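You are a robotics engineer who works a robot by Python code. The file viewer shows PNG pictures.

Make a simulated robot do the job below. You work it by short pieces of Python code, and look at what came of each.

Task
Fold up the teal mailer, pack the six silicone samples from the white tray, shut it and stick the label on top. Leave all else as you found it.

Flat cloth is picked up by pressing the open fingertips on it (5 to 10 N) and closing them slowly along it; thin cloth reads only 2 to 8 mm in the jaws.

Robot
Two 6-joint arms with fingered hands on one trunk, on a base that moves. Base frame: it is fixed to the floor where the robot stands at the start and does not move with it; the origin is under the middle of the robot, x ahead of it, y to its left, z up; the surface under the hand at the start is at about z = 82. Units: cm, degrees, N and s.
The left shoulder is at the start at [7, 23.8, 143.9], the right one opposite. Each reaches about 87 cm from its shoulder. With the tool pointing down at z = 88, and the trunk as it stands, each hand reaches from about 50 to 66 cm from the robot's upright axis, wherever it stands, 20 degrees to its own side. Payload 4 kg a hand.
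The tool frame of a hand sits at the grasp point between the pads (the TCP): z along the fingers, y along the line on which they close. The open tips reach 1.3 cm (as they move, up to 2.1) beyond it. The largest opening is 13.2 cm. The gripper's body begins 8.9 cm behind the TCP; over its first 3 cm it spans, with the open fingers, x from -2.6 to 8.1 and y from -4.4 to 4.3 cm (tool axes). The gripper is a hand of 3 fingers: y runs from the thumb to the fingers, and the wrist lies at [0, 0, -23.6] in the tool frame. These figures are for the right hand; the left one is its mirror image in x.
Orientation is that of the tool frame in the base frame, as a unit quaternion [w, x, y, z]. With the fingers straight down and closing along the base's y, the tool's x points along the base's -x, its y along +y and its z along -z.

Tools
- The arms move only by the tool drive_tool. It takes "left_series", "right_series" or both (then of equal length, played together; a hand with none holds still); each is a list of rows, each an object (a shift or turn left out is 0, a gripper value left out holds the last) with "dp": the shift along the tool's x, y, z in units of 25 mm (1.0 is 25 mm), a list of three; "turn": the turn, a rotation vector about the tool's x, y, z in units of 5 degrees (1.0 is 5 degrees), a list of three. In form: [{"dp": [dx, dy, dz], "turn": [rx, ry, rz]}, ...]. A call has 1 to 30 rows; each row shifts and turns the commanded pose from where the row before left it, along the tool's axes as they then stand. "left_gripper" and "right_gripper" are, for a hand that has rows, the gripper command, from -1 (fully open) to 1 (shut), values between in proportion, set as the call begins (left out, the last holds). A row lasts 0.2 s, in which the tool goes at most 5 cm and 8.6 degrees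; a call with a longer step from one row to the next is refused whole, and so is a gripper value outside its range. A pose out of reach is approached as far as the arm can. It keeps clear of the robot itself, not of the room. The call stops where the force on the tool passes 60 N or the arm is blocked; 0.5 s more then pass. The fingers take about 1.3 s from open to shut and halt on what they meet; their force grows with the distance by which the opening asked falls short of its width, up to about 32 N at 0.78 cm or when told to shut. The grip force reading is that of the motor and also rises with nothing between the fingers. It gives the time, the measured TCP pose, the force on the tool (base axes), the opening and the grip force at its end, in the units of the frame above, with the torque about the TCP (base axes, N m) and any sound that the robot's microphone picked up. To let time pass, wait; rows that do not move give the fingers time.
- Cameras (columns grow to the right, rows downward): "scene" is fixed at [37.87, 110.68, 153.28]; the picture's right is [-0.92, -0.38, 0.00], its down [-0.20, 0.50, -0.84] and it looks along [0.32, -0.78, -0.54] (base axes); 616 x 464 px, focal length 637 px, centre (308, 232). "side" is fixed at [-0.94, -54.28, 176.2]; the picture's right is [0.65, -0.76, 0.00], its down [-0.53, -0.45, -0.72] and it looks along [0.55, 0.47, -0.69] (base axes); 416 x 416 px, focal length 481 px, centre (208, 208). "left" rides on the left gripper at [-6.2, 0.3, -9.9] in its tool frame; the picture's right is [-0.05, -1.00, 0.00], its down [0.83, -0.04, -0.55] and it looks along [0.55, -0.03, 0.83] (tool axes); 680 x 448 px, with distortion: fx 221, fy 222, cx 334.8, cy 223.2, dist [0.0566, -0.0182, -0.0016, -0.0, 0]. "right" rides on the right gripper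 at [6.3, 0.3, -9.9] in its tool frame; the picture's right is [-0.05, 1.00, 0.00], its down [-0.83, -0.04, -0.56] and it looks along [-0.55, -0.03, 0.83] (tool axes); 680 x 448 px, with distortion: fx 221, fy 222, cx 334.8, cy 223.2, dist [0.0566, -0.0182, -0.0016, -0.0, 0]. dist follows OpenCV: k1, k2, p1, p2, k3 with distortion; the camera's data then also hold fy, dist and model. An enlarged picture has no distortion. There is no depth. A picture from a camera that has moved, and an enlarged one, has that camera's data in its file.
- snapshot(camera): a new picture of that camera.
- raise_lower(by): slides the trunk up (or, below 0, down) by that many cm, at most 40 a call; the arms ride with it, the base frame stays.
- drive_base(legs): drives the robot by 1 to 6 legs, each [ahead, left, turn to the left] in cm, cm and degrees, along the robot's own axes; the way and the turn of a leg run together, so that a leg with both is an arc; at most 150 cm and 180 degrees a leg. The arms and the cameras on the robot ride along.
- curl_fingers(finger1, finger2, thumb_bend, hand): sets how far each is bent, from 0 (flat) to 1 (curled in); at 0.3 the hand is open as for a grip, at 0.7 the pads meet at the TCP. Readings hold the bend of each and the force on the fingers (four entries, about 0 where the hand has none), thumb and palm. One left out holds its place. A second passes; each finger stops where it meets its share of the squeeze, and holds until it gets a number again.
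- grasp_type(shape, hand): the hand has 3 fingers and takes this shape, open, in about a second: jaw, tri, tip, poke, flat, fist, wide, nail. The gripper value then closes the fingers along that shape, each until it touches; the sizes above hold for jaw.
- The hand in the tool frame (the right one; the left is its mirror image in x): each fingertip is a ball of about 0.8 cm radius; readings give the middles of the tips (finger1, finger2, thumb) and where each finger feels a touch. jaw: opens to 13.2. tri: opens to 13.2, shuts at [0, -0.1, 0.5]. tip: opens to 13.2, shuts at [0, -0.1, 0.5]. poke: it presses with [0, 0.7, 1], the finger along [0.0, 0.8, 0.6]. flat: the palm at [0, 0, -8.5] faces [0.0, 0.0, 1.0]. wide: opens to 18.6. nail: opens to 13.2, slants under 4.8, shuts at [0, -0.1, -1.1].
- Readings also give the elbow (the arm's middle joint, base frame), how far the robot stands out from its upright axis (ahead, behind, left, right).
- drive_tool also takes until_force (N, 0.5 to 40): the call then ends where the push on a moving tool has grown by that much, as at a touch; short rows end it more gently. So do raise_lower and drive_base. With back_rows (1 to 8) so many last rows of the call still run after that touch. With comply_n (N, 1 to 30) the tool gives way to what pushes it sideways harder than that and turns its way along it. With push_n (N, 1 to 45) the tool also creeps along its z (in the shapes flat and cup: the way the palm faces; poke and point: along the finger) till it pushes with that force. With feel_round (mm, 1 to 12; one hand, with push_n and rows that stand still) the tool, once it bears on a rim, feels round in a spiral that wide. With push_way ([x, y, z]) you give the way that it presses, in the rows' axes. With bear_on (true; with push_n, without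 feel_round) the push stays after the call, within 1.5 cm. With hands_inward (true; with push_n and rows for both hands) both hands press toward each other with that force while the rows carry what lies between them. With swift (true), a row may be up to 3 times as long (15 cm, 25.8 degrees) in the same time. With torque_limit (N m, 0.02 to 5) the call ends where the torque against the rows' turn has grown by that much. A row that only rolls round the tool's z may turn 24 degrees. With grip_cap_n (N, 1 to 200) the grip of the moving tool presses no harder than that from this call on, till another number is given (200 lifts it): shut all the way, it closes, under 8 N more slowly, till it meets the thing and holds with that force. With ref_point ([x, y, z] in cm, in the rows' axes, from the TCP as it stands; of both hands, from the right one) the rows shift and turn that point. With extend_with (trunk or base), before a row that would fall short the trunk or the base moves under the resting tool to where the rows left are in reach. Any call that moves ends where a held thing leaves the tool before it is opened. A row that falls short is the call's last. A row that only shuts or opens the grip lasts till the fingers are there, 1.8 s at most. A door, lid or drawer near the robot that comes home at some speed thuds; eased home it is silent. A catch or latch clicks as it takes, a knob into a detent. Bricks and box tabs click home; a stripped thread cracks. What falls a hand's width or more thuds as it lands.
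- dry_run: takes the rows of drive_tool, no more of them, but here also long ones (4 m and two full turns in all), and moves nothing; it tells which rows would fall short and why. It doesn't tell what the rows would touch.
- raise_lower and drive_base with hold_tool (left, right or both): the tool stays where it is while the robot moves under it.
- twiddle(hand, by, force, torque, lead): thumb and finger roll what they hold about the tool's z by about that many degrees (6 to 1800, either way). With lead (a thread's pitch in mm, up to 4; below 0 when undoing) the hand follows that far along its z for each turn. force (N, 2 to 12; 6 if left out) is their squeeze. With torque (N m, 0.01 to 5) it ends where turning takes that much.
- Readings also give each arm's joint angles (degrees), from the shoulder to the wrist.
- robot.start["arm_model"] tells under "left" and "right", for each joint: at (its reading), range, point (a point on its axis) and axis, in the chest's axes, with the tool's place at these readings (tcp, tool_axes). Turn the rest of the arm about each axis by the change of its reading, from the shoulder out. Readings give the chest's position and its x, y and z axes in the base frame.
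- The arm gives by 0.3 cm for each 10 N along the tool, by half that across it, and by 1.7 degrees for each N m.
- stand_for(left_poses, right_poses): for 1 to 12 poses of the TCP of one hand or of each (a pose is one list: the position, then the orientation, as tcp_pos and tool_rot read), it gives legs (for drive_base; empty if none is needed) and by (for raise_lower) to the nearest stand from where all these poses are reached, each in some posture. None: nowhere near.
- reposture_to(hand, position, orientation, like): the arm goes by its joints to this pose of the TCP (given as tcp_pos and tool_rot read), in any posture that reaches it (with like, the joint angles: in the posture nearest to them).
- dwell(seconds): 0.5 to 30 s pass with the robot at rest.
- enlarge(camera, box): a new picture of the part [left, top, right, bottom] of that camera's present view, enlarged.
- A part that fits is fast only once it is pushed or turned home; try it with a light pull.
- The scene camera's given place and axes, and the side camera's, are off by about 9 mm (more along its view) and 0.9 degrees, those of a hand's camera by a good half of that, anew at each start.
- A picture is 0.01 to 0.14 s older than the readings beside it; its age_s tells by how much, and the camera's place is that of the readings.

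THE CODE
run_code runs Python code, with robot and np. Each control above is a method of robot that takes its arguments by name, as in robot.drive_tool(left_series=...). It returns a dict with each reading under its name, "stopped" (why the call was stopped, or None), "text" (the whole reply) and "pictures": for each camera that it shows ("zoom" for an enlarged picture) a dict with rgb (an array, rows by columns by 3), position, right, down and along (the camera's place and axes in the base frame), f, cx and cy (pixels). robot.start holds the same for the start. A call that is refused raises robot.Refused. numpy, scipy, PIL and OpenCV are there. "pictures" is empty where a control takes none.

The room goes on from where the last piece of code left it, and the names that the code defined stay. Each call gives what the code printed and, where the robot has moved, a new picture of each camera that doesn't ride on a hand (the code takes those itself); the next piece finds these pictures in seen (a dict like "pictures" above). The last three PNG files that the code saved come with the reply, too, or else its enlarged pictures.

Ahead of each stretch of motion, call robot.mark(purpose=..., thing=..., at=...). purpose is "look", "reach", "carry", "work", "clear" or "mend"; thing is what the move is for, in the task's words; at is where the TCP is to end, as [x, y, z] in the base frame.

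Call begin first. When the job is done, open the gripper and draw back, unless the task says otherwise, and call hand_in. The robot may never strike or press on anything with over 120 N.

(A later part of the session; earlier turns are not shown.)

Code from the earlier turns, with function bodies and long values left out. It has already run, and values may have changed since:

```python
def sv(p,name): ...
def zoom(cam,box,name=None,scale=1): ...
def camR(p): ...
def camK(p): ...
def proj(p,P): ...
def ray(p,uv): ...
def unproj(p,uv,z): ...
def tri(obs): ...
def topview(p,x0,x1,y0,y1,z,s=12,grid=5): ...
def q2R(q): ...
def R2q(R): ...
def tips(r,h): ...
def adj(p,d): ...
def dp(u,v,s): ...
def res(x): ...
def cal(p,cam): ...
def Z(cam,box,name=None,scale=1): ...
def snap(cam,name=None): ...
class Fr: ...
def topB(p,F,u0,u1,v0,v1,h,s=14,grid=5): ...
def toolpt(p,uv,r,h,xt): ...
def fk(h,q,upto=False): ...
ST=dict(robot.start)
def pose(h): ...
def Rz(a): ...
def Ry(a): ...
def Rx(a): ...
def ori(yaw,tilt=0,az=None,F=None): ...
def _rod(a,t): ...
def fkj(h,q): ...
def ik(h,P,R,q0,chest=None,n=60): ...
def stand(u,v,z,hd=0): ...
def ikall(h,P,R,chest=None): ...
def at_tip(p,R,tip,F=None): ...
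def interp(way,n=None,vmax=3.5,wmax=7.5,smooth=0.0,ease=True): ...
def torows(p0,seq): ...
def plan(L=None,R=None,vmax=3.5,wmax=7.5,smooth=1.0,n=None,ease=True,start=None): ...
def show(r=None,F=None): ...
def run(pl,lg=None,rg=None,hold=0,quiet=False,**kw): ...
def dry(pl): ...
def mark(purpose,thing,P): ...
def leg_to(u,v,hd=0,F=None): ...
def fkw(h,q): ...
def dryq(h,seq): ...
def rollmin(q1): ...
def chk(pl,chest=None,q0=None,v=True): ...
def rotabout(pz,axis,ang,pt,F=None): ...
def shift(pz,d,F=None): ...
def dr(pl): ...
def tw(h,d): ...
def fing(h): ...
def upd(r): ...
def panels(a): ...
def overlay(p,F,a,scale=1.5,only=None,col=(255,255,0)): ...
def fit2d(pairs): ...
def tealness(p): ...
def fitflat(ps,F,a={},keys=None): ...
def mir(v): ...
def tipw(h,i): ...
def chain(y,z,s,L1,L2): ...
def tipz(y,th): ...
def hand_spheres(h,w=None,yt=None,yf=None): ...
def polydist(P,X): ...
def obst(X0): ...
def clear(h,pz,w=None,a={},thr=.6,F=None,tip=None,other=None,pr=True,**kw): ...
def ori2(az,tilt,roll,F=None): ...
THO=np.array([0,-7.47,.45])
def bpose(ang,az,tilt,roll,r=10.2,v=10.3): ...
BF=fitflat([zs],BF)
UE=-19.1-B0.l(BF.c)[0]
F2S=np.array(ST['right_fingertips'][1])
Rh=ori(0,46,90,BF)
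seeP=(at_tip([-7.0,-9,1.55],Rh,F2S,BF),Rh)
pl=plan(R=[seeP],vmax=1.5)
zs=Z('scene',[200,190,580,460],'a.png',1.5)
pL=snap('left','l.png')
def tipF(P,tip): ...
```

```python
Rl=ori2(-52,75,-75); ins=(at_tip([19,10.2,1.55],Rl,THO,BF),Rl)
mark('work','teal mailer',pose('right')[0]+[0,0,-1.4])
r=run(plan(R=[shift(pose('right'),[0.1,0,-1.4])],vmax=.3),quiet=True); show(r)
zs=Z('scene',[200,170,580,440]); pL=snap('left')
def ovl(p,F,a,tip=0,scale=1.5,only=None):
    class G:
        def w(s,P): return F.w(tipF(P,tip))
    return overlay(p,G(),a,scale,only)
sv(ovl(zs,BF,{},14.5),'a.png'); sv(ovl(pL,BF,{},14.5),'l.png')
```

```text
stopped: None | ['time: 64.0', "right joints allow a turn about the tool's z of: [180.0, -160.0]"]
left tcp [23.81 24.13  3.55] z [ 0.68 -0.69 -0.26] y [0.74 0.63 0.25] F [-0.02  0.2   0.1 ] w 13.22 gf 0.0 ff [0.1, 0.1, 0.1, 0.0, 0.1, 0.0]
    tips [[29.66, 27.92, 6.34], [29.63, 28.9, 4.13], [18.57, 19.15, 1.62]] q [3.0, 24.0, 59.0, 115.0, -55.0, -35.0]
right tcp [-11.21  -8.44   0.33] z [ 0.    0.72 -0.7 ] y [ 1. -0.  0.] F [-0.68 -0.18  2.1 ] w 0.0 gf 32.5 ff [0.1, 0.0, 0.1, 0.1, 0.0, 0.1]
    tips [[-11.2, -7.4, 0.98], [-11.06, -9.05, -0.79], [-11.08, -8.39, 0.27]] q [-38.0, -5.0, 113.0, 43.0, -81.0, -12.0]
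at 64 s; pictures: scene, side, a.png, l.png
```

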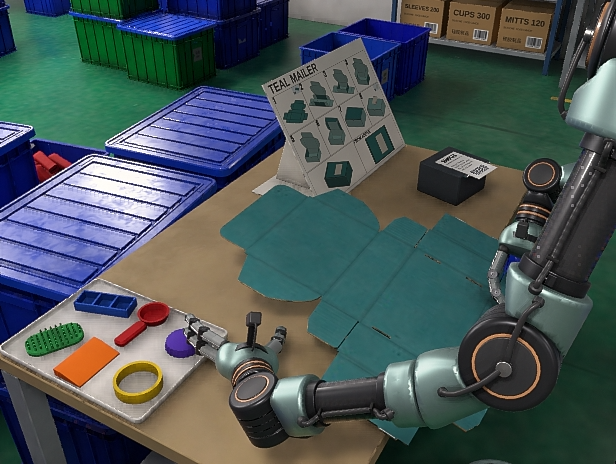

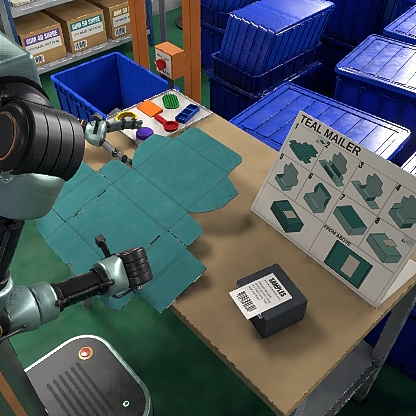

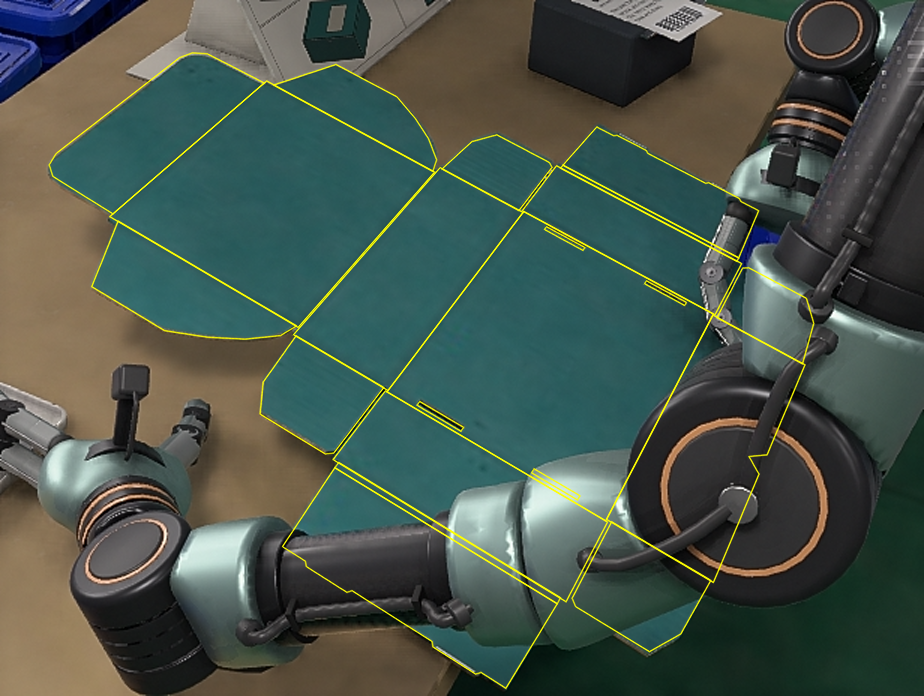

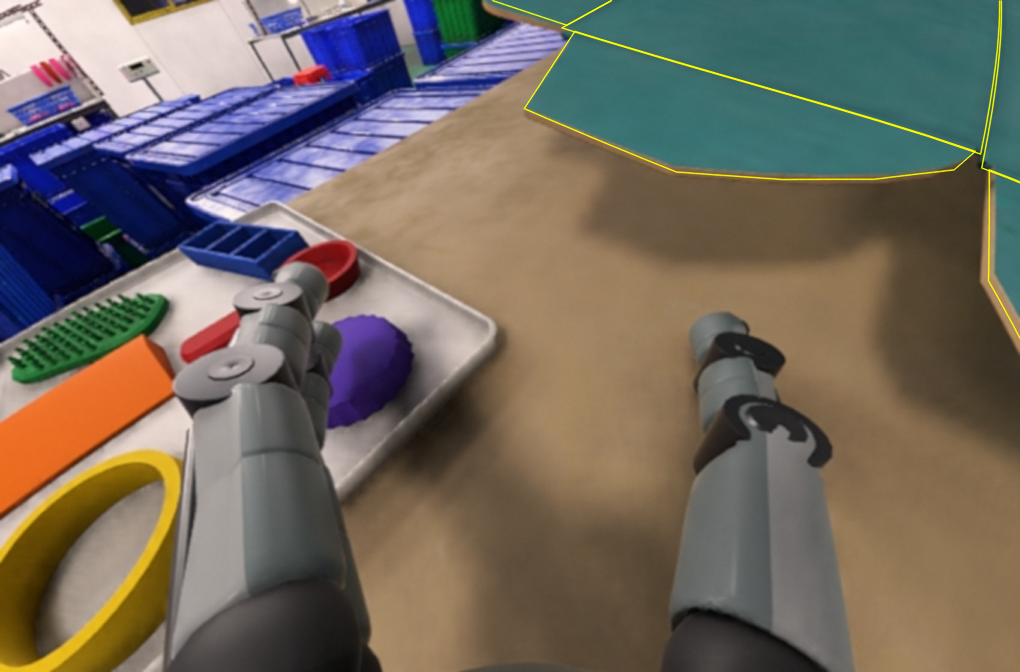

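```python
TS=np.array([[1.2,.25,.4],[-1.2,.25,.35],[0,-.05,.25]])
def holdpose(h,u,v,az,tilt,roll,hh=1.25):
    R=ori2(az,tilt,roll); T=TS*([-1,1,1] if h=='left' else 1); i=(T@R.T)[:,2].argmin(); return at_tip([u,v,hh],R,T[i],BF),R
print(BF.R.T@ori2(90,46,90)[:,1])
for u,v,az,tilt,roll in[(1,-6,90,46,90),(1,-6,75,48,90),(1,-6,75,48,60),(1,-6,70,50,50),(1,-6,65,52,45),(1.5,-6,60,56,45)]:
    hp=holdpose('right',u,v,az,tilt,roll); print((u,v,az,tilt,roll),'wrist',BF.l(hp[0]-23.6*hp[1][:,2]))
    for b in(110,120,130): clear('right',hp,0,{'b':b},thr=.5)
    chk(plan(R=[hp]))
```

```text
[ 1. -0.  0.]
(1, -6, 90, 46, 90) wrist [  0.75 -22.39  18.75]
    {'base': ('f2tip', -0.0), 'b': ('f11', 0.0), 'lid': ('palm', -1.2), 'beR': ('f21', 0.5), 'dfR': ('collar', -2.0), 'table': ('f2tip', 0.3)}
    {'base': ('f2tip', -0.0), 'b': ('f12', -1.1), 'lid': ('palm', -1.4), 'beR': ('f21', -0.4), 'dfR': ('collar', -3.8), 'table': ('f2tip', 0.3)}
    {'base': ('f2tip', -0.0), 'b': ('f22', -1.1), 'lid': ('palm', -1.2), 'beR': ('f21', 0.2), 'dfR': ('palm', -2.8), 'table': ('f2tip', 0.3)}
right rows 5 bad [] rollmargin -1.3 maxstep 5 end [-18. -10. 103.  36. -89.  -5.] min [-35. -10. 103.  36. -89. -11.] max [-18.  -6. 112.  42. -83.  -5.]
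(1, -6, 75, 48, 90) wrist [ -3.64 -22.35  18.17]
    {'base': ('f2tip', -0.0), 'lid': ('cam', 0.4), 'dfR': ('palm', 0.4), 'table': ('f2tip', 0.3)}
    {'base': ('f2tip', -0.0), 'b': ('f12', -0.6), 'lid': ('cam', -1.4), 'dfR': ('collar', -1.8), 'table': ('f2tip', 0.3)}
    {'base': ('f2tip', -0.0), 'b': ('f12', -0.9), 'lid': ('palm', -0.8), 'beR': ('f21', -0.2), 'dfR': ('collar', -3.6), 'table': ('f2tip', 0.3)}
right rows 5 bad [] rollmargin -3.7 maxstep 4 end [-25. -11. 108.  38. -77.   2.] min [-36. -11. 108.  38. -81. -10.] max [-25.  -6. 112.  42. -77.   2.]
(1, -6, 75, 48, 60) wrist [ -4.24 -22.39  17.96]
    {'base': ('f2tip', 0.2)}
    {'base': ('f2tip', 0.2), 'b': ('f21', 0.1), 'lid': ('palm', -0.8), 'dfR': ('collar', -1.1)}
    {'base': ('f2tip', 0.2), 'b': ('f22', -1.1), 'lid': ('cam', -1.6), 'dfR': ('collar', -3.4)}
right rows 5 bad [] rollmargin -3.8 maxstep 4 end [-26. -11. 108.  38. -76. -29.] min [-36. -11. 108.  38. -81. -29.] max [-26.  -6. 112.  42. -76. -14.]
(1, -6, 70, 50, 50) wrist [ -6.01 -22.45  17.23]
    {'base': ('thtip', 0.1), 'table': ('thtip', 0.4)}
    {'base': ('thtip', 0.1), 'b': ('f22', 0.4), 'lid': ('palm', 0.3), 'dfR': ('palm', 0.1), 'table': ('thtip', 0.4)}
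    {'base': ('thtip', 0.1), 'b': ('f22', -0.9), 'lid': ('palm', -1.3), 'dfR': ('collar', -2.8), 'table': ('thtip', 0.4)}
right rows 6 bad [] rollmargin -4.2 maxstep 6 end [-29. -11. 108.  41. -71. -38.] min [-37. -11. 108.  40. -80. -38.] max [-29.  -6. 112.  42. -71. -15.]
(1, -6, 65, 52, 45) wrist [ -7.73 -22.3   16.52]
    {'base': ('thtip', -0.0), 'table': ('thtip', 0.3)}
    {'base': ('thtip', -0.0), 'table': ('thtip', 0.3)}
    {'base': ('thtip', -0.0), 'b': ('f22', -0.4), 'lid': ('palm', -1.3), 'dfR': ('palm', -1.5), 'table': ('thtip', 0.3)}
right rows 6 bad [] rollmargin -5.0 maxstep 7 end [-32. -12. 108.  44. -66. -43.] min [-37. -12. 108.  41. -80. -43.] max [-32.  -6. 113.  44. -66. -15.]
(1.5, -6, 60, 56, 45) wrist [ -9.13 -22.36  15.2 ]
    {'base': ('thtip', 0.0), 'table': ('thtip', 0.4)}
    {'base': ('thtip', 0.0), 'table': ('thtip', 0.4)}
    {'base': ('thtip', 0.0), 'b': ('f22', -0.5), 'lid': ('f12', -0.8), 'dfR': ('palm', -0.8), 'table': ('thtip', 0.4)}
right rows 6 bad [] rollmargin -4.7 maxstep 8 end [-33. -11. 107.  50. -59. -45.] min [-37. -11. 107.  43. -79. -45.] max [-33.  -6. 113.  50. -59. -15.]
at 64 s; pictures: none, as the robot has not moved
```

```python
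hp=holdpose('right',0.9,-7.3,68,53,58); clear('right',hp,0,{'b':120})
mark('reach','teal mailer back wall',ins[0])
pl=plan(L=[ins],vmax=2); chk(pl); dr(pl)
r=run(pl,quiet=True); print(r['stopped'],tipw('left',2))
pl=plan(R=[shift(pose('right'),[0,0,1.6]),shift(pose('right'),[1.5,0,3.5]),shift(hp,[-1,0,2.5]),shift(hp,[0,0,1.6])],vmax=1.6,smooth=1); chk(pl); dr(pl)
mark('reach','teal mailer base',hp[0])
r=run(pl)
zs=Z('scene',[200,170,580,440]); pL=snap('left')
sv(ovl(zs,BF,{},9),'a.png'); sv(ovl(pL,BF,{},9),'l.png')
```

```text
{'base': ('f2tip', 0.2), 'lid': ('f12', 0.5), 'dfR': ('palm', 0.5), 'table': ('f2tip', 0.6)}
left rows 6 bad [] rollmargin 23.8 maxstep 3 end [  7.  14.  60. 102. -56. -33.] min [  4.  14.  58. 102. -56. -35.] max [  7.  22.  60. 113. -55. -33.]
dry {}
None [19.17  9.99  1.46]
right rows 11 bad [] rollmargin -1.6 maxstep 3 end [-31.  -8. 111.  47. -69. -28.] min [-38.  -8. 111.  42. -85. -28.] max [-31.  -5. 119.  47. -69.  -9.]
dry {}
stopped: None | ['time: 68.6', "right joints allow a turn about the tool's z of: [200.0, -140.0]"]
left tcp [24.95 14.35  3.38] z [ 0.6  -0.76 -0.26] y [0.8  0.55 0.25] F [-0.05  0.4  -1.1 ] w 13.22 gf 0.0 ff [0.1, 0.0, 0.0, 0.0, 0.5, 0.0]
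    tips [[31.16, 17.47, 6.22], [31.25, 18.45, 4.0], [19.21, 9.97, 1.41]] q [6.0, 14.0, 61.0, 102.0, -56.0, -32.0]
right tcp [ 0.05 -6.89  3.84] z [ 0.3   0.74 -0.6 ] y [ 0.91 -0.02  0.42] F [ 0.14  0.52 -0.1 ] w 0.0 gf 32.5 ff [0.0, 0.1, 0.1, 0.0, 0.1, 0.0]
    tips [[-0.22, -5.87, 4.47], [0.65, -7.46, 2.86], [0.18, -6.83, 3.84]] q [-31.0, -7.0, 112.0, 48.0, -69.0, -28.0]
at 69 s; pictures: scene, side, a.png, l.png
```

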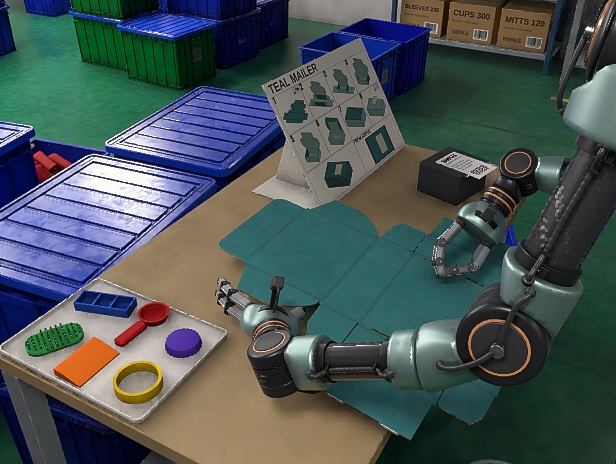

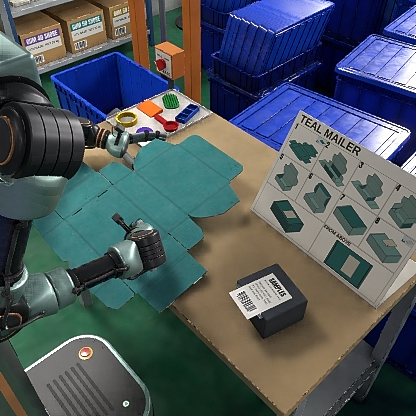

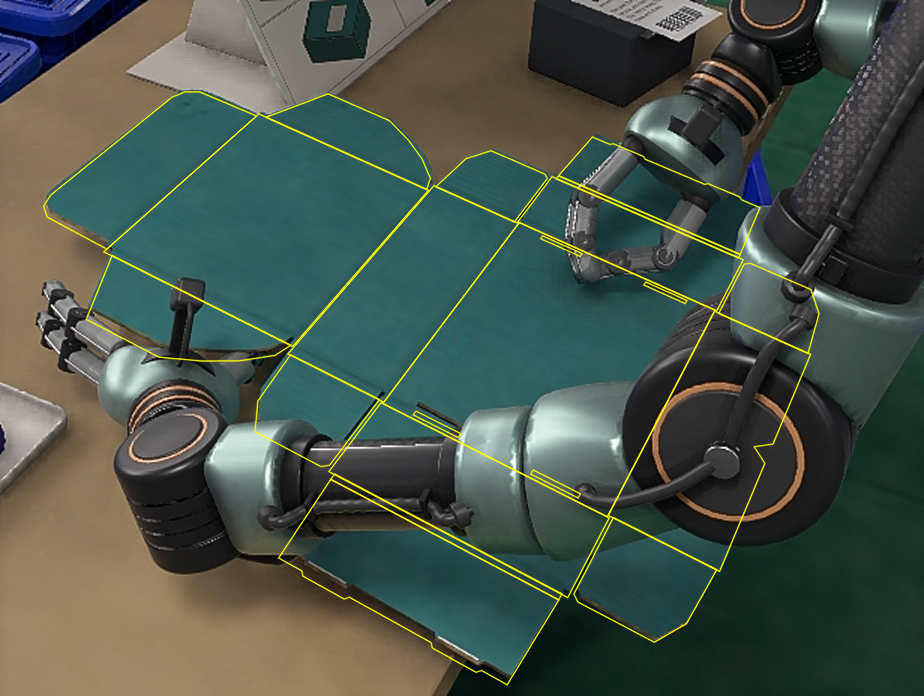

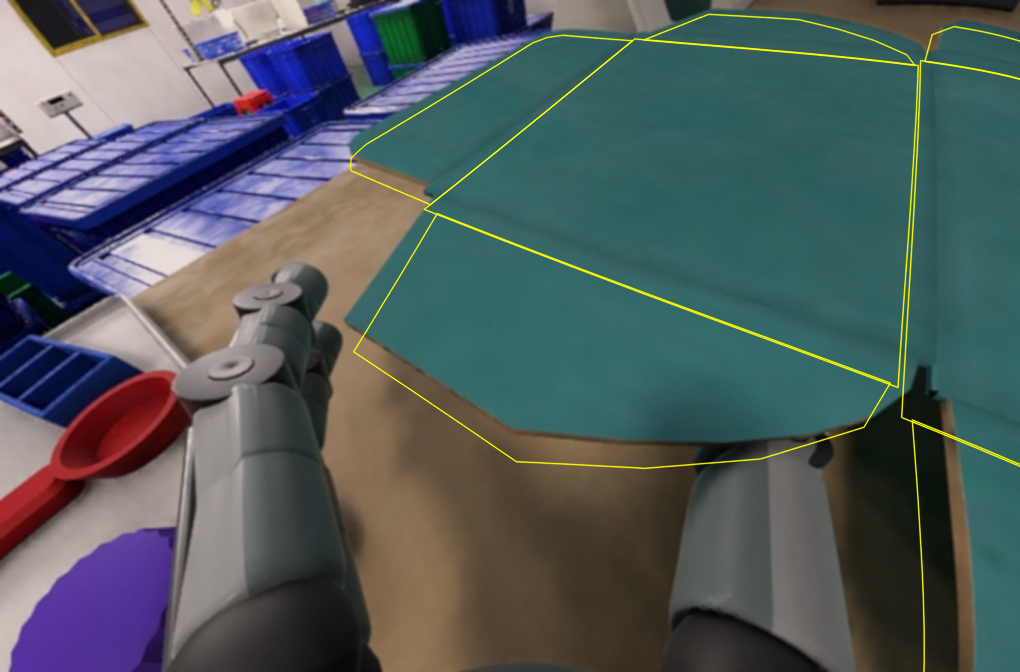

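```python
mark('work','teal mailer base',hp[0])
pl=plan(R=[shift(hp,[0.1,0,-.1])],vmax=.45)
r=run(pl,quiet=True)
r=upd(robot.drive_tool(right_series=[{'dp':[0,0,0]}]*5,push_n=20,push_way=tw('right',[0,0,-1]),bear_on=True)); show(r); fing('left'); fing('right')
zs=Z('scene',[200,170,580,440]); pL=snap('left')
sv(ovl(zs,BF,{'b':15}),'a.png'); sv(ovl(pL,BF,{'b':15}),'l.png')
```

```text
stopped: None | ['time: 71.9', "right joints allow a turn about the tool's z of: [200.0, -140.0]"]
left tcp [24.79 14.44  3.39] z [ 0.6  -0.76 -0.25] y [0.8  0.54 0.26] F [-0.45  0.35 -4.7 ] w 13.07 gf 0.0 ff [0.1, 0.1, 0.0, 0.0, 3.8, 0.1]
    tips [[31.0, 17.53, 6.27], [31.11, 18.51, 4.06], [19.04, 10.09, 1.37]] q [6.0, 14.0, 60.0, 102.0, -56.0, -33.0]
right tcp [ 0.58 -6.62  2.13] z [ 0.31  0.74 -0.6 ] y [ 0.9  -0.03  0.43] F [-1.13 -0.64 18.1 ] w 0.0 gf 32.1 ff [0.0, 29.1, 0.0, 0.0, 0.0, 0.0]
    tips [[0.12, -5.59, 2.69], [1.15, -7.27, 1.28], [0.82, -6.74, 2.23]] q [-30.0, -7.0, 108.0, 49.0, -67.0, -31.0]
left bend [0.3, 0.3, 0.31] tips [[-1.23, 7.38, 0.63], [1.19, 7.43, 0.51], [0.0, -7.48, 0.38]] touch [None, None, [-0.84, -5.95, -5.11]] T [-0.06 -0.34 -0.02]
right bend [0.74, 0.73, 0.72] tips [[1.21, -0.2, 0.29], [-1.18, 0.16, 0.2], [-0.08, 0.26, -0.07]] touch [None, [-1.21, 0.06, 0.7], None] T [-0.09 -0.06  0.01]
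at 72 s; pictures: scene, side, a.png, l.png
```

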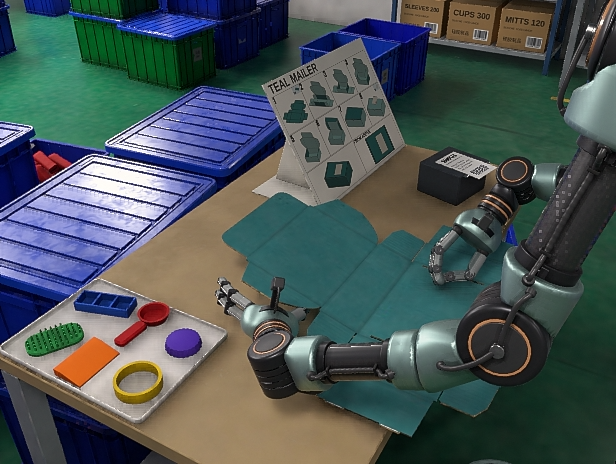

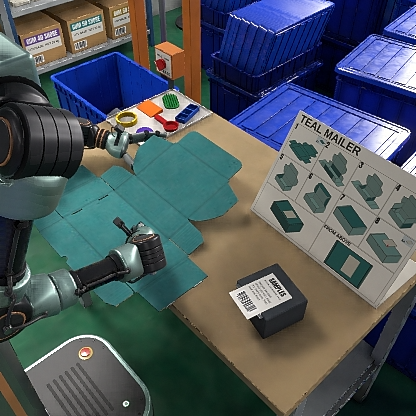

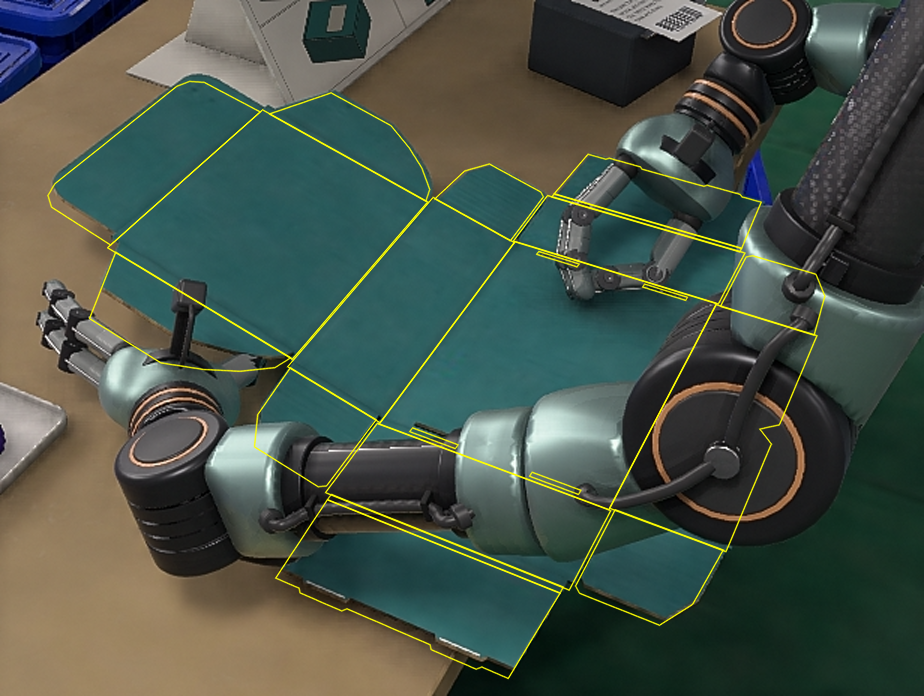

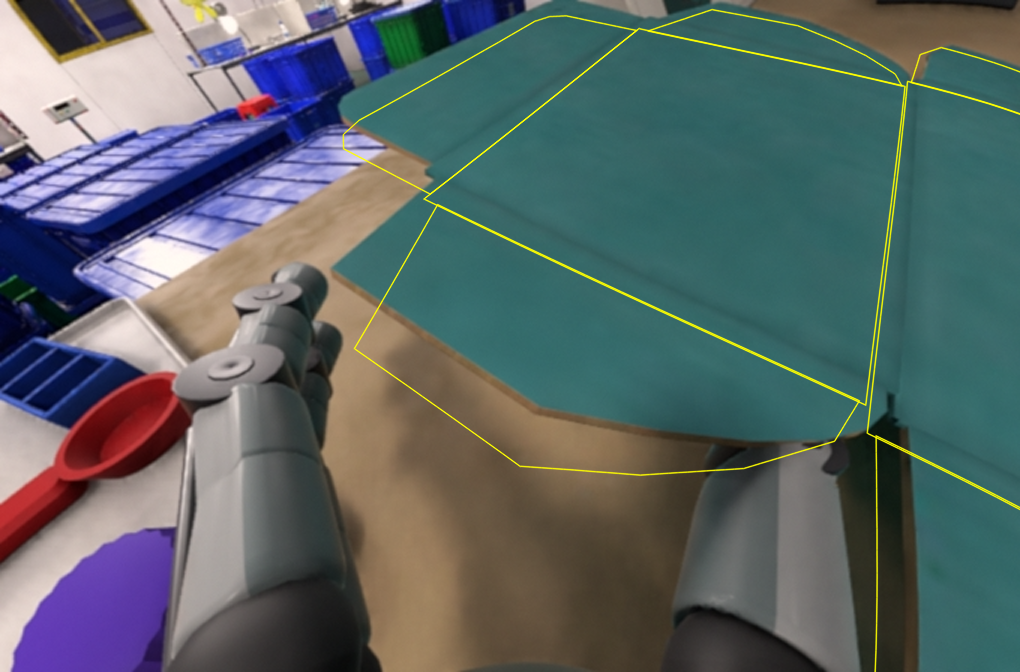

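```python
BF=Fr(BF.w([-0.3,0,0]),BF.th)
seq=[]
for ang,az,tilt,roll,rr,v in[(24,-54,80,-80,11.3,10),(36,-60,84,-86,11.8,9.5),(50,-70,85,-90,12.2,8.5),(65,-78,85,-90,12.5,7.5),(80,-80,85,-90,12.5,7),(95,-80,85,-90,12.5,7),(110,-80,85,-90,12.5,7)]:
    pz=bpose(ang,az,tilt,roll,rr,v); seq.append(pz); print(ang,end=''); clear('left',pz,13.2,{'b':ang,'dfL':8},other=(pose('right'),0))
pl=plan(L=seq,smooth=.5,vmax=1.5); chk(pl); dr(pl)
mark('work','teal mailer back wall',seq[3][0])
r=upd(robot.drive_tool(right_series=[{'dp':[0,0,0]}]*3,push_n=29,push_way=tw('right',[0,0,-1]),bear_on=True)); show(r)
r=run(plan(L=seq[:4],smooth=.5,vmax=1.3)); fing('left')
zs=Z('scene',[200,120,580,420]); zd=Z('side',[20,90,260,330])
sv(ovl(zs,BF,{'b':65}),'a.png'); sv(ovl(zd,BF,{'b':65},scale=2),'b.png')
```

```text
24    {'lid': ('th3', -0.6), 'dfL': ('th2', -1.1)}
36    {'lid': ('th3', -0.6), 'dfL': ('th2', -1.1)}
50    {'lid': ('th2', -0.5), 'dfL': ('th2', -0.5)}
65    {'lid': ('th3', -0.2), 'dfL': ('th2', -0.2)}
80    {'lid': ('th3', -0.1), 'dfL': ('th2', 0.1)}
95    {'lid': ('th3', -0.0), 'dfL': ('th2', 0.2)}
110    {'lid': ('th3', 0.0), 'dfL': ('th2', 0.3)}
left rows 15 bad [] rollmargin 23.3 maxstep 6 end [ -3.  17.  80. 104. -82. -13.] min [ -3.  14.  49. 101. -85. -33.] max [ 16.  17.  80. 109. -58. -12.]
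dry {}
stopped: None | ['time: 73.0', "right joints allow a turn about the tool's z of: [200.0, -140.0]"]
left tcp [24.98 14.48  3.53] z [ 0.6  -0.76 -0.25] y [0.8  0.54 0.26] F [-0.52  0.14 -4.3 ] w 13.2 gf 0.0 ff [0.1, 0.0, 0.0, 0.0, 4.0, 0.1]
    tips [[31.18, 17.57, 6.42], [31.29, 18.55, 4.2], [19.23, 10.12, 1.51]] q [6.0, 14.0, 60.0, 103.0, -56.0, -33.0]
right tcp [ 0.85 -6.81  1.91] z [ 0.31  0.75 -0.59] y [ 0.9  -0.02  0.44] F [-3.13  0.02 25.6 ] w 0.0 gf 32.3 ff [0.1, 36.9, 0.0, 0.0, 0.0, 0.0]
    tips [[0.38, -5.78, 2.47], [1.44, -7.53, 1.19], [1.14, -6.78, 2.08]] q [-30.0, -7.0, 107.0, 50.0, -66.0, -32.0]
stopped: None | ['time: 75.2', "left joints allow a turn about the tool's z of: [150.0, -180.0]"]
left tcp [21.71  9.25 11.26] z [ 0.21 -0.97 -0.09] y [ 0.98  0.21 -0.01] F [ 2.29  1.08 -0.9 ] w 13.2 gf 0.1 ff [0.0, 0.0, 0.0, 0.0, 2.3, 0.0]
    tips [[29.09, 10.09, 12.38], [29.05, 10.42, 9.98], [14.43, 7.28, 11.26]] q [15.0, 14.0, 57.0, 100.0, -84.0, -17.0]
right tcp [ 0.87 -6.79  1.89] z [ 0.31  0.75 -0.59] y [ 0.9  -0.03  0.44] F [-2.93  0.05 28.2 ] w 0.0 gf 31.7 ff [0.0, 39.3, 0.1, 0.0, 0.0, 0.0]
    tips [[0.4, -5.76, 2.45], [1.45, -7.51, 1.17], [1.16, -6.76, 2.06]] q [-30.0, -7.0, 107.0, 50.0, -66.0, -32.0]
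left bend [0.3, 0.3, 0.3] tips [[-1.23, 7.38, 0.63], [1.19, 7.43, 0.51], [0.02, -7.54, 0.39]] touch [None, None, [-0.3, -7.98, -1.86]] T [ 0.02 -0.11 -0.03]
at 75 s; pictures: scene, side, a.png, b.png
```

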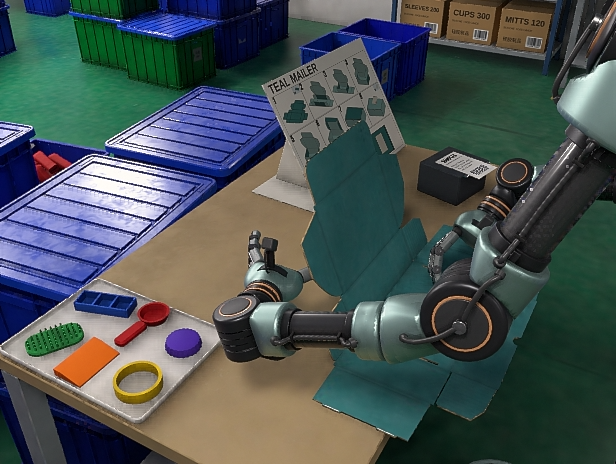

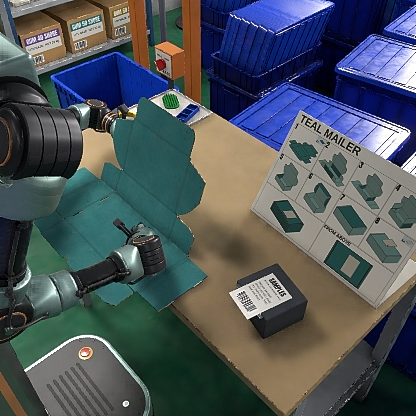

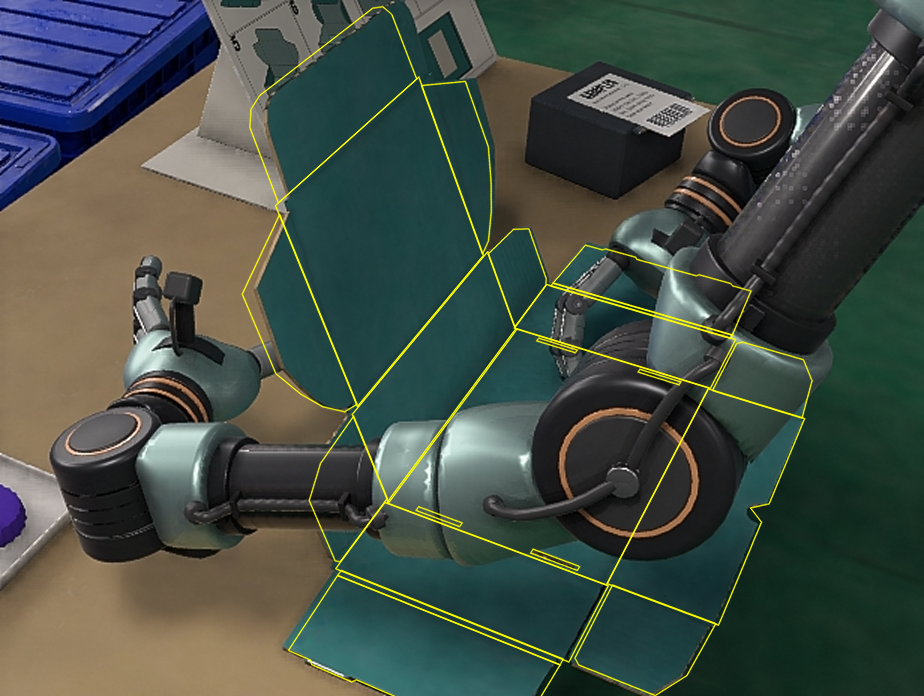

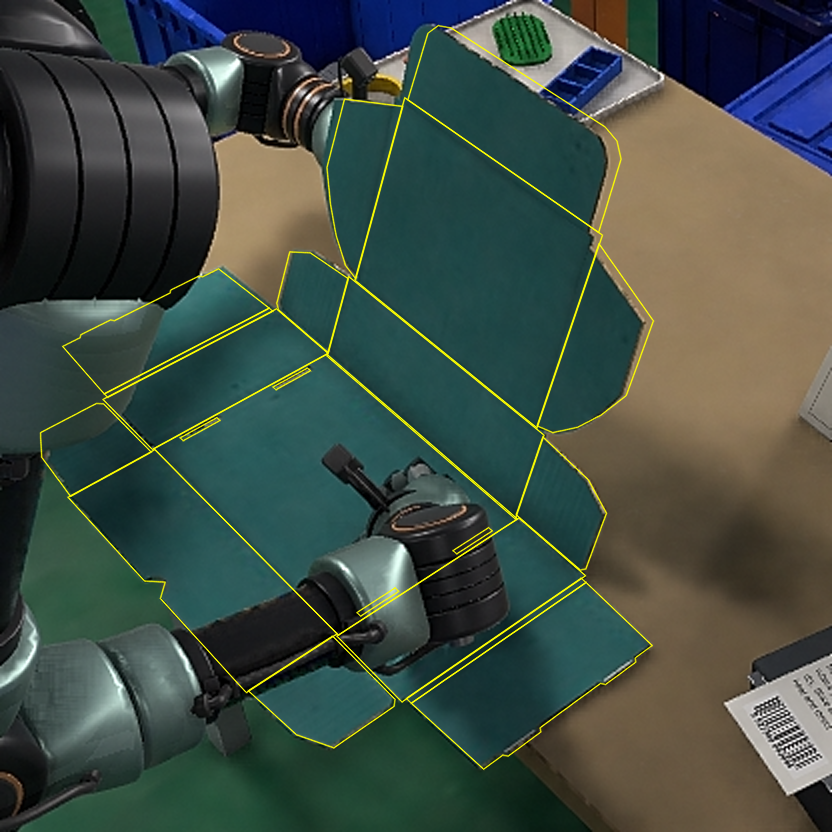

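```python
e=bpose(112,-80,85,-90,12.5,7); clear('right',pose('right'),0,{'b':114})
mark('work','teal mailer back wall',e[0])
r=run(plan(L=seq[4:6]+[e],smooth=.5,vmax=1.5)); fing('left')
zd1=Z('side',[20,90,260,330])
back=[bpose(a,-80,85,-90,12.5,7) for a in(98,84)]
mark('clear','teal mailer back wall',back[-1][0])
r=run(plan(L=back,smooth=.5,vmax=1.5)); fing('left')
zs=Z('scene',[240,100,616,420]); zd=Z('side',[20,90,260,330])
sv(ovl(zd1,BF,{'b':112},scale=2),'c.png');sv(ovl(zs,BF,{'b':90}),'a.png'); sv(ovl(zd,BF,{'b':90},scale=2),'b.png')
```

```text
{'base': ('f2tip', -0.0), 'table': ('f2tip', 0.3)}
stopped: None | ['time: 77.2', "left joints allow a turn about the tool's z of: [160.0, -180.0]"]
left tcp [11.59  8.82 12.15] z [ 0.17 -0.98 -0.09] y [ 0.98  0.17 -0.  ] F [ 1.87 -0.48 -0.1 ] w 13.18 gf 0.0 ff [0.0, 0.0, 0.0, 0.0, 1.6, 0.0]
    tips [[18.99, 9.37, 13.29], [18.97, 9.72, 10.89], [4.27, 7.14, 12.1]] q [-5.0, 18.0, 81.0, 104.0, -81.0, -12.0]
right tcp [ 0.84 -6.79  1.89] z [ 0.31  0.74 -0.59] y [ 0.9  -0.02  0.44] F [-2.95 -0.56 27.7 ] w 0.0 gf 32.4 ff [0.1, 38.8, 0.0, 0.0, 0.1, 0.0]
    tips [[0.37, -5.76, 2.45], [1.53, -7.5, 1.15], [1.13, -6.76, 2.06]] q [-30.0, -7.0, 107.0, 50.0, -66.0, -32.0]
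left bend [0.3, 0.3, 0.3] tips [[-1.23, 7.38, 0.63], [1.19, 7.43, 0.51], [0.04, -7.5, 0.38]] touch [None, None, [0.41, -8.3, 0.26]] T [ 0.03 -0.02  0.04]
stopped: None | ['time: 78.9', "left joints allow a turn about the tool's z of: [160.0, -180.0]"]
left tcp [17.62  8.72 12.67] z [ 0.17 -0.98 -0.08] y [ 0.99  0.17 -0.  ] F [ 1.49 -0.62  0.  ] w 13.18 gf 0.1 ff [0.0, 0.0, 0.1, 0.0, 1.1, 0.0]
    tips [[25.02, 9.28, 13.83], [25.01, 9.6, 11.43], [10.45, 7.04, 12.61]] q [7.0, 15.0, 69.0, 102.0, -84.0, -12.0]
right tcp [ 0.84 -6.79  1.89] z [ 0.31  0.74 -0.59] y [ 0.9  -0.03  0.44] F [-3.63  0.06 26.8 ] w 0.0 gf 31.9 ff [0.0, 38.8, 0.1, 0.0, 0.0, 0.1]
    tips [[0.37, -5.76, 2.44], [1.53, -7.51, 1.16], [1.13, -6.76, 2.06]] q [-30.0, -7.0, 107.0, 50.0, -66.0, -32.0]
left bend [0.3, 0.3, 0.3] tips [[-1.23, 7.38, 0.63], [1.19, 7.43, 0.51], [0.04, -7.35, 0.43]] touch [None, None, [-0.03, -7.88, -1.77]] T [ 0.01 -0.03 -0.06]
at 79 s; pictures: scene, side, c.png, a.png, b.png
```

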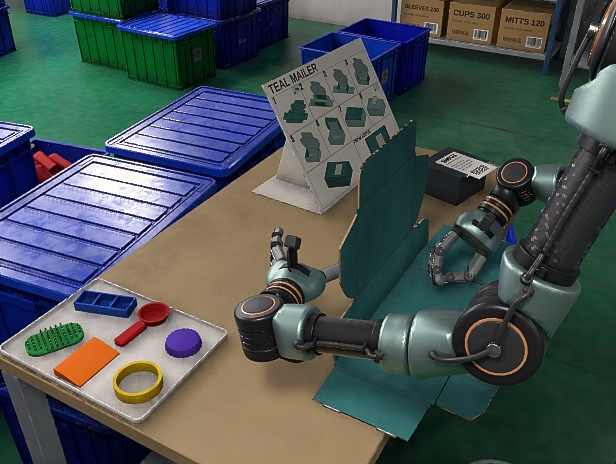

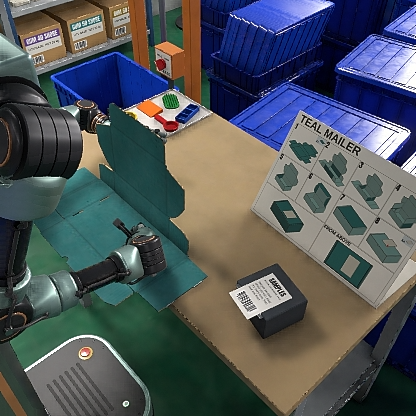

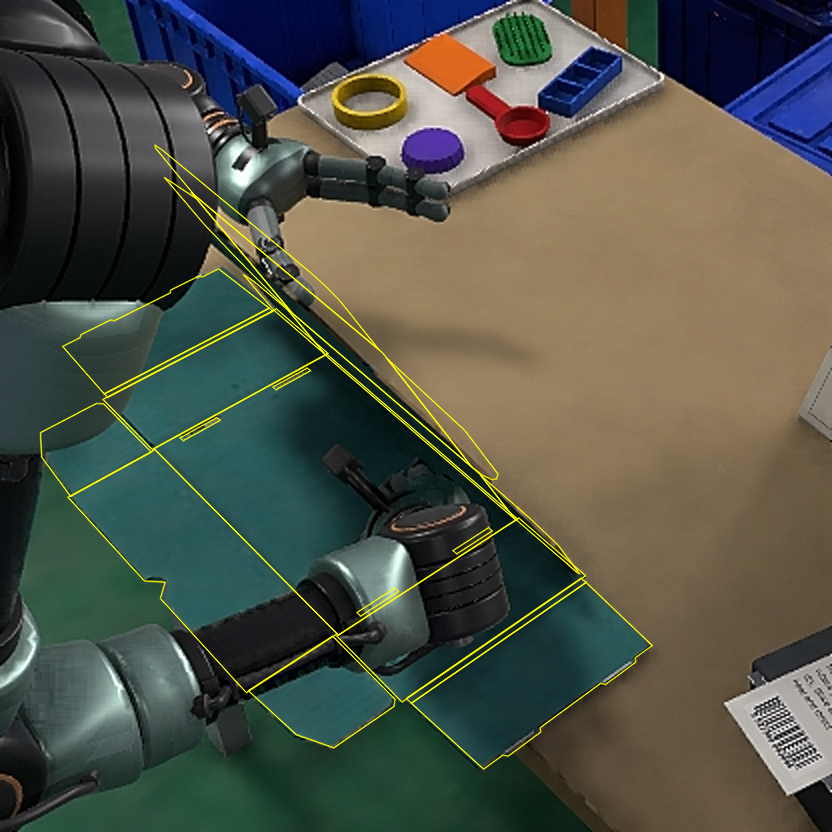

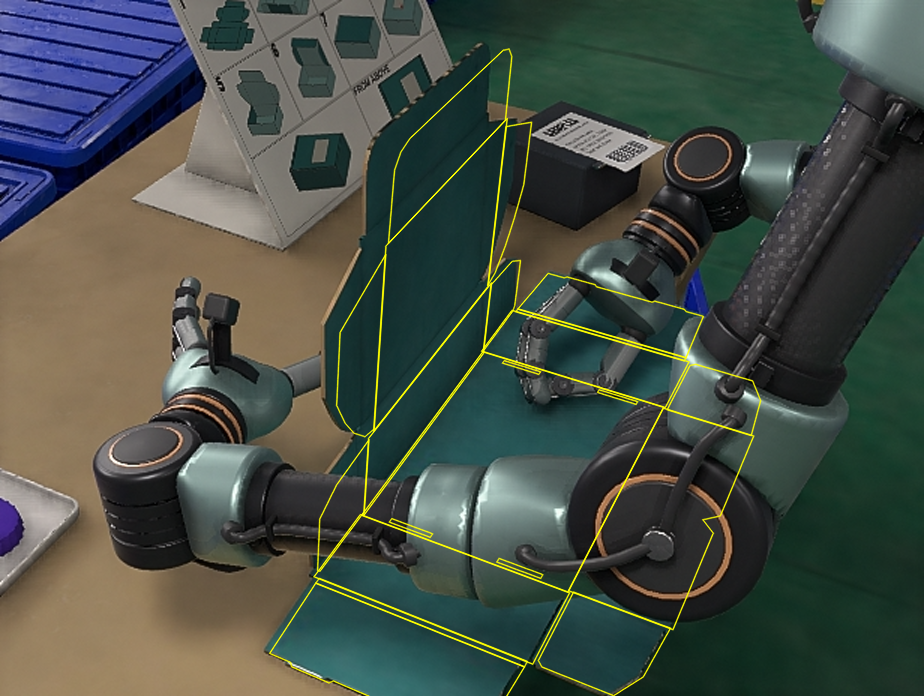

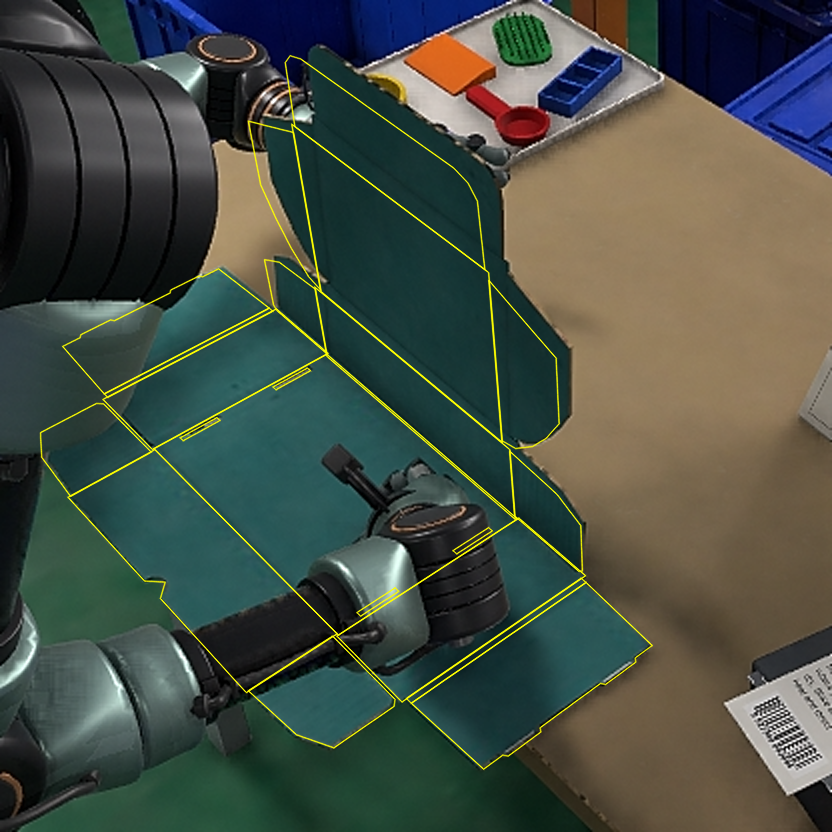

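```python
for i in range(3):
    r=upd(robot.dwell(seconds=1.5)); print(ST['time'],np.array(ST['left_wrist_force'])@BF.R,ST['left_finger forces'],np.array(ST['left_torque'])@BF.R,[ (k,v) for k,v in r.items() if 'mean' in k])
print(r['text'][-400:])
```

```text
80.4 [ 1.56 -0.41 -0.2 ] [0.0, 0.0, 0.0, 0.0, 1.1, 0.0] [0.01 0.01 0.04] [('left_mean force', [0.97, -0.39, -0.05]), ('right_mean force', [-3.17, 0.14, 27.54])]
81.9 [ 0.11 -0.09  0.2 ] [0.0, 0.0, 0.0, 0.0, 1.1, 0.1] [0.   0.   0.02] [('left_mean force', [0.9, -0.43, 0.03]), ('right_mean force', [-3.11, -0.02, 27.72])]
83.4 [ 0.49 -0.75 -0.1 ] [0.0, 0.0, 0.0, 0.0, 1.0, 0.0] [-0.02 -0.01  0.03] [('left_mean force', [1.04, -0.67, 0.02]), ('right_mean force', [-3.02, -0.03, 27.4])]
3, 0.01]]
right_touch: [-, [-1.28, 0.03, 0.7], -]
right_joint angles: [-29.6, -6.8, 0.0, 107.0, 49.8, -66.3, -31.9]
right_elbow: [12.57, 2.87, 107.78]
trunk travel left (down, up): [-81.5, 12.5]
robot x, y, heading: [21.03, 22.06, -7.4]
stands out: [56.2, 26.9, 40.1, 29.8]
chest position: [20.86, 21.97, 136.85]
chest axes: [[0.9918, -0.128, 0.001], [0.128, 0.9918, -0.0006], [-0.0009, 0.0007, 1.0]]
at 83 s; pictures: scene, side
```

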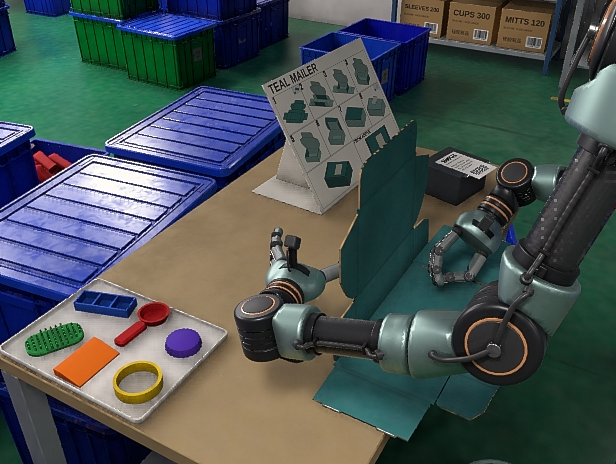

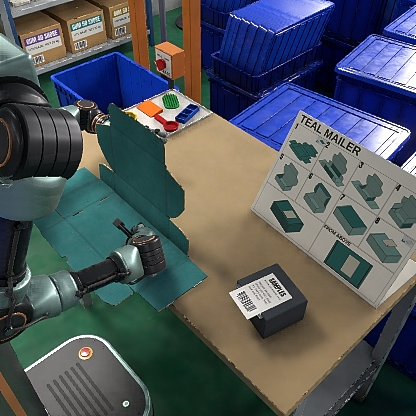

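```python
back=[bpose(a,az,85,-90,rr,v) for a,az,rr,v in[(72,-80,12,7),(58,-78,11.5,7.5)]]
mark('clear','teal mailer back wall',back[-1][0])
r=run(plan(L=back,smooth=.5,vmax=1.5),hold=2); fing('left'); print(r.get('left_mean force'))
zs=Z('scene',[200,100,576,420]); zd=Z('side',[20,90,260,330])
sv(ovl(zs,BF,{'b':60}),'a.png'); sv(ovl(zd,BF,{'b':60},scale=2),'b.png')
```

```text
stopped: None | ['time: 85.9', "left joints allow a turn about the tool's z of: [140.0, -190.0]"]
left tcp [22.64  9.62  9.23] z [ 0.2  -0.98 -0.09] y [0.98 0.2  0.  ] F [0.24 0.53 0.1 ] w 13.19 gf 0.1 ff [0.0, 0.0, 0.0, 0.0, 0.4, 0.1]
    tips [[30.01, 10.35, 10.42], [30.0, 10.7, 8.03], [15.34, 7.67, 9.2]] q [20.0, 13.0, 45.0, 99.0, -86.0, -24.0]
right tcp [ 0.86 -6.79  1.89] z [ 0.31  0.75 -0.59] y [ 0.9  -0.02  0.44] F [-2.84  0.16 27.6 ] w 0.0 gf 32.1 ff [0.0, 38.7, 0.0, 0.0, 0.1, 0.1]
    tips [[0.39, -5.76, 2.45], [1.44, -7.53, 1.07], [1.15, -6.76, 2.06]] q [-30.0, -7.0, 107.0, 50.0, -66.0, -32.0]
left bend [0.3, 0.3, 0.3] tips [[-1.23, 7.38, 0.63], [1.19, 7.43, 0.51], [-0.04, -7.54, 0.46]] touch [None, None, [-0.46, -7.93, -1.82]] T [ 0.   -0.01 -0.02]
[1.03, 0.17, -0.65]
at 86 s; pictures: scene, side, a.png, b.png
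```

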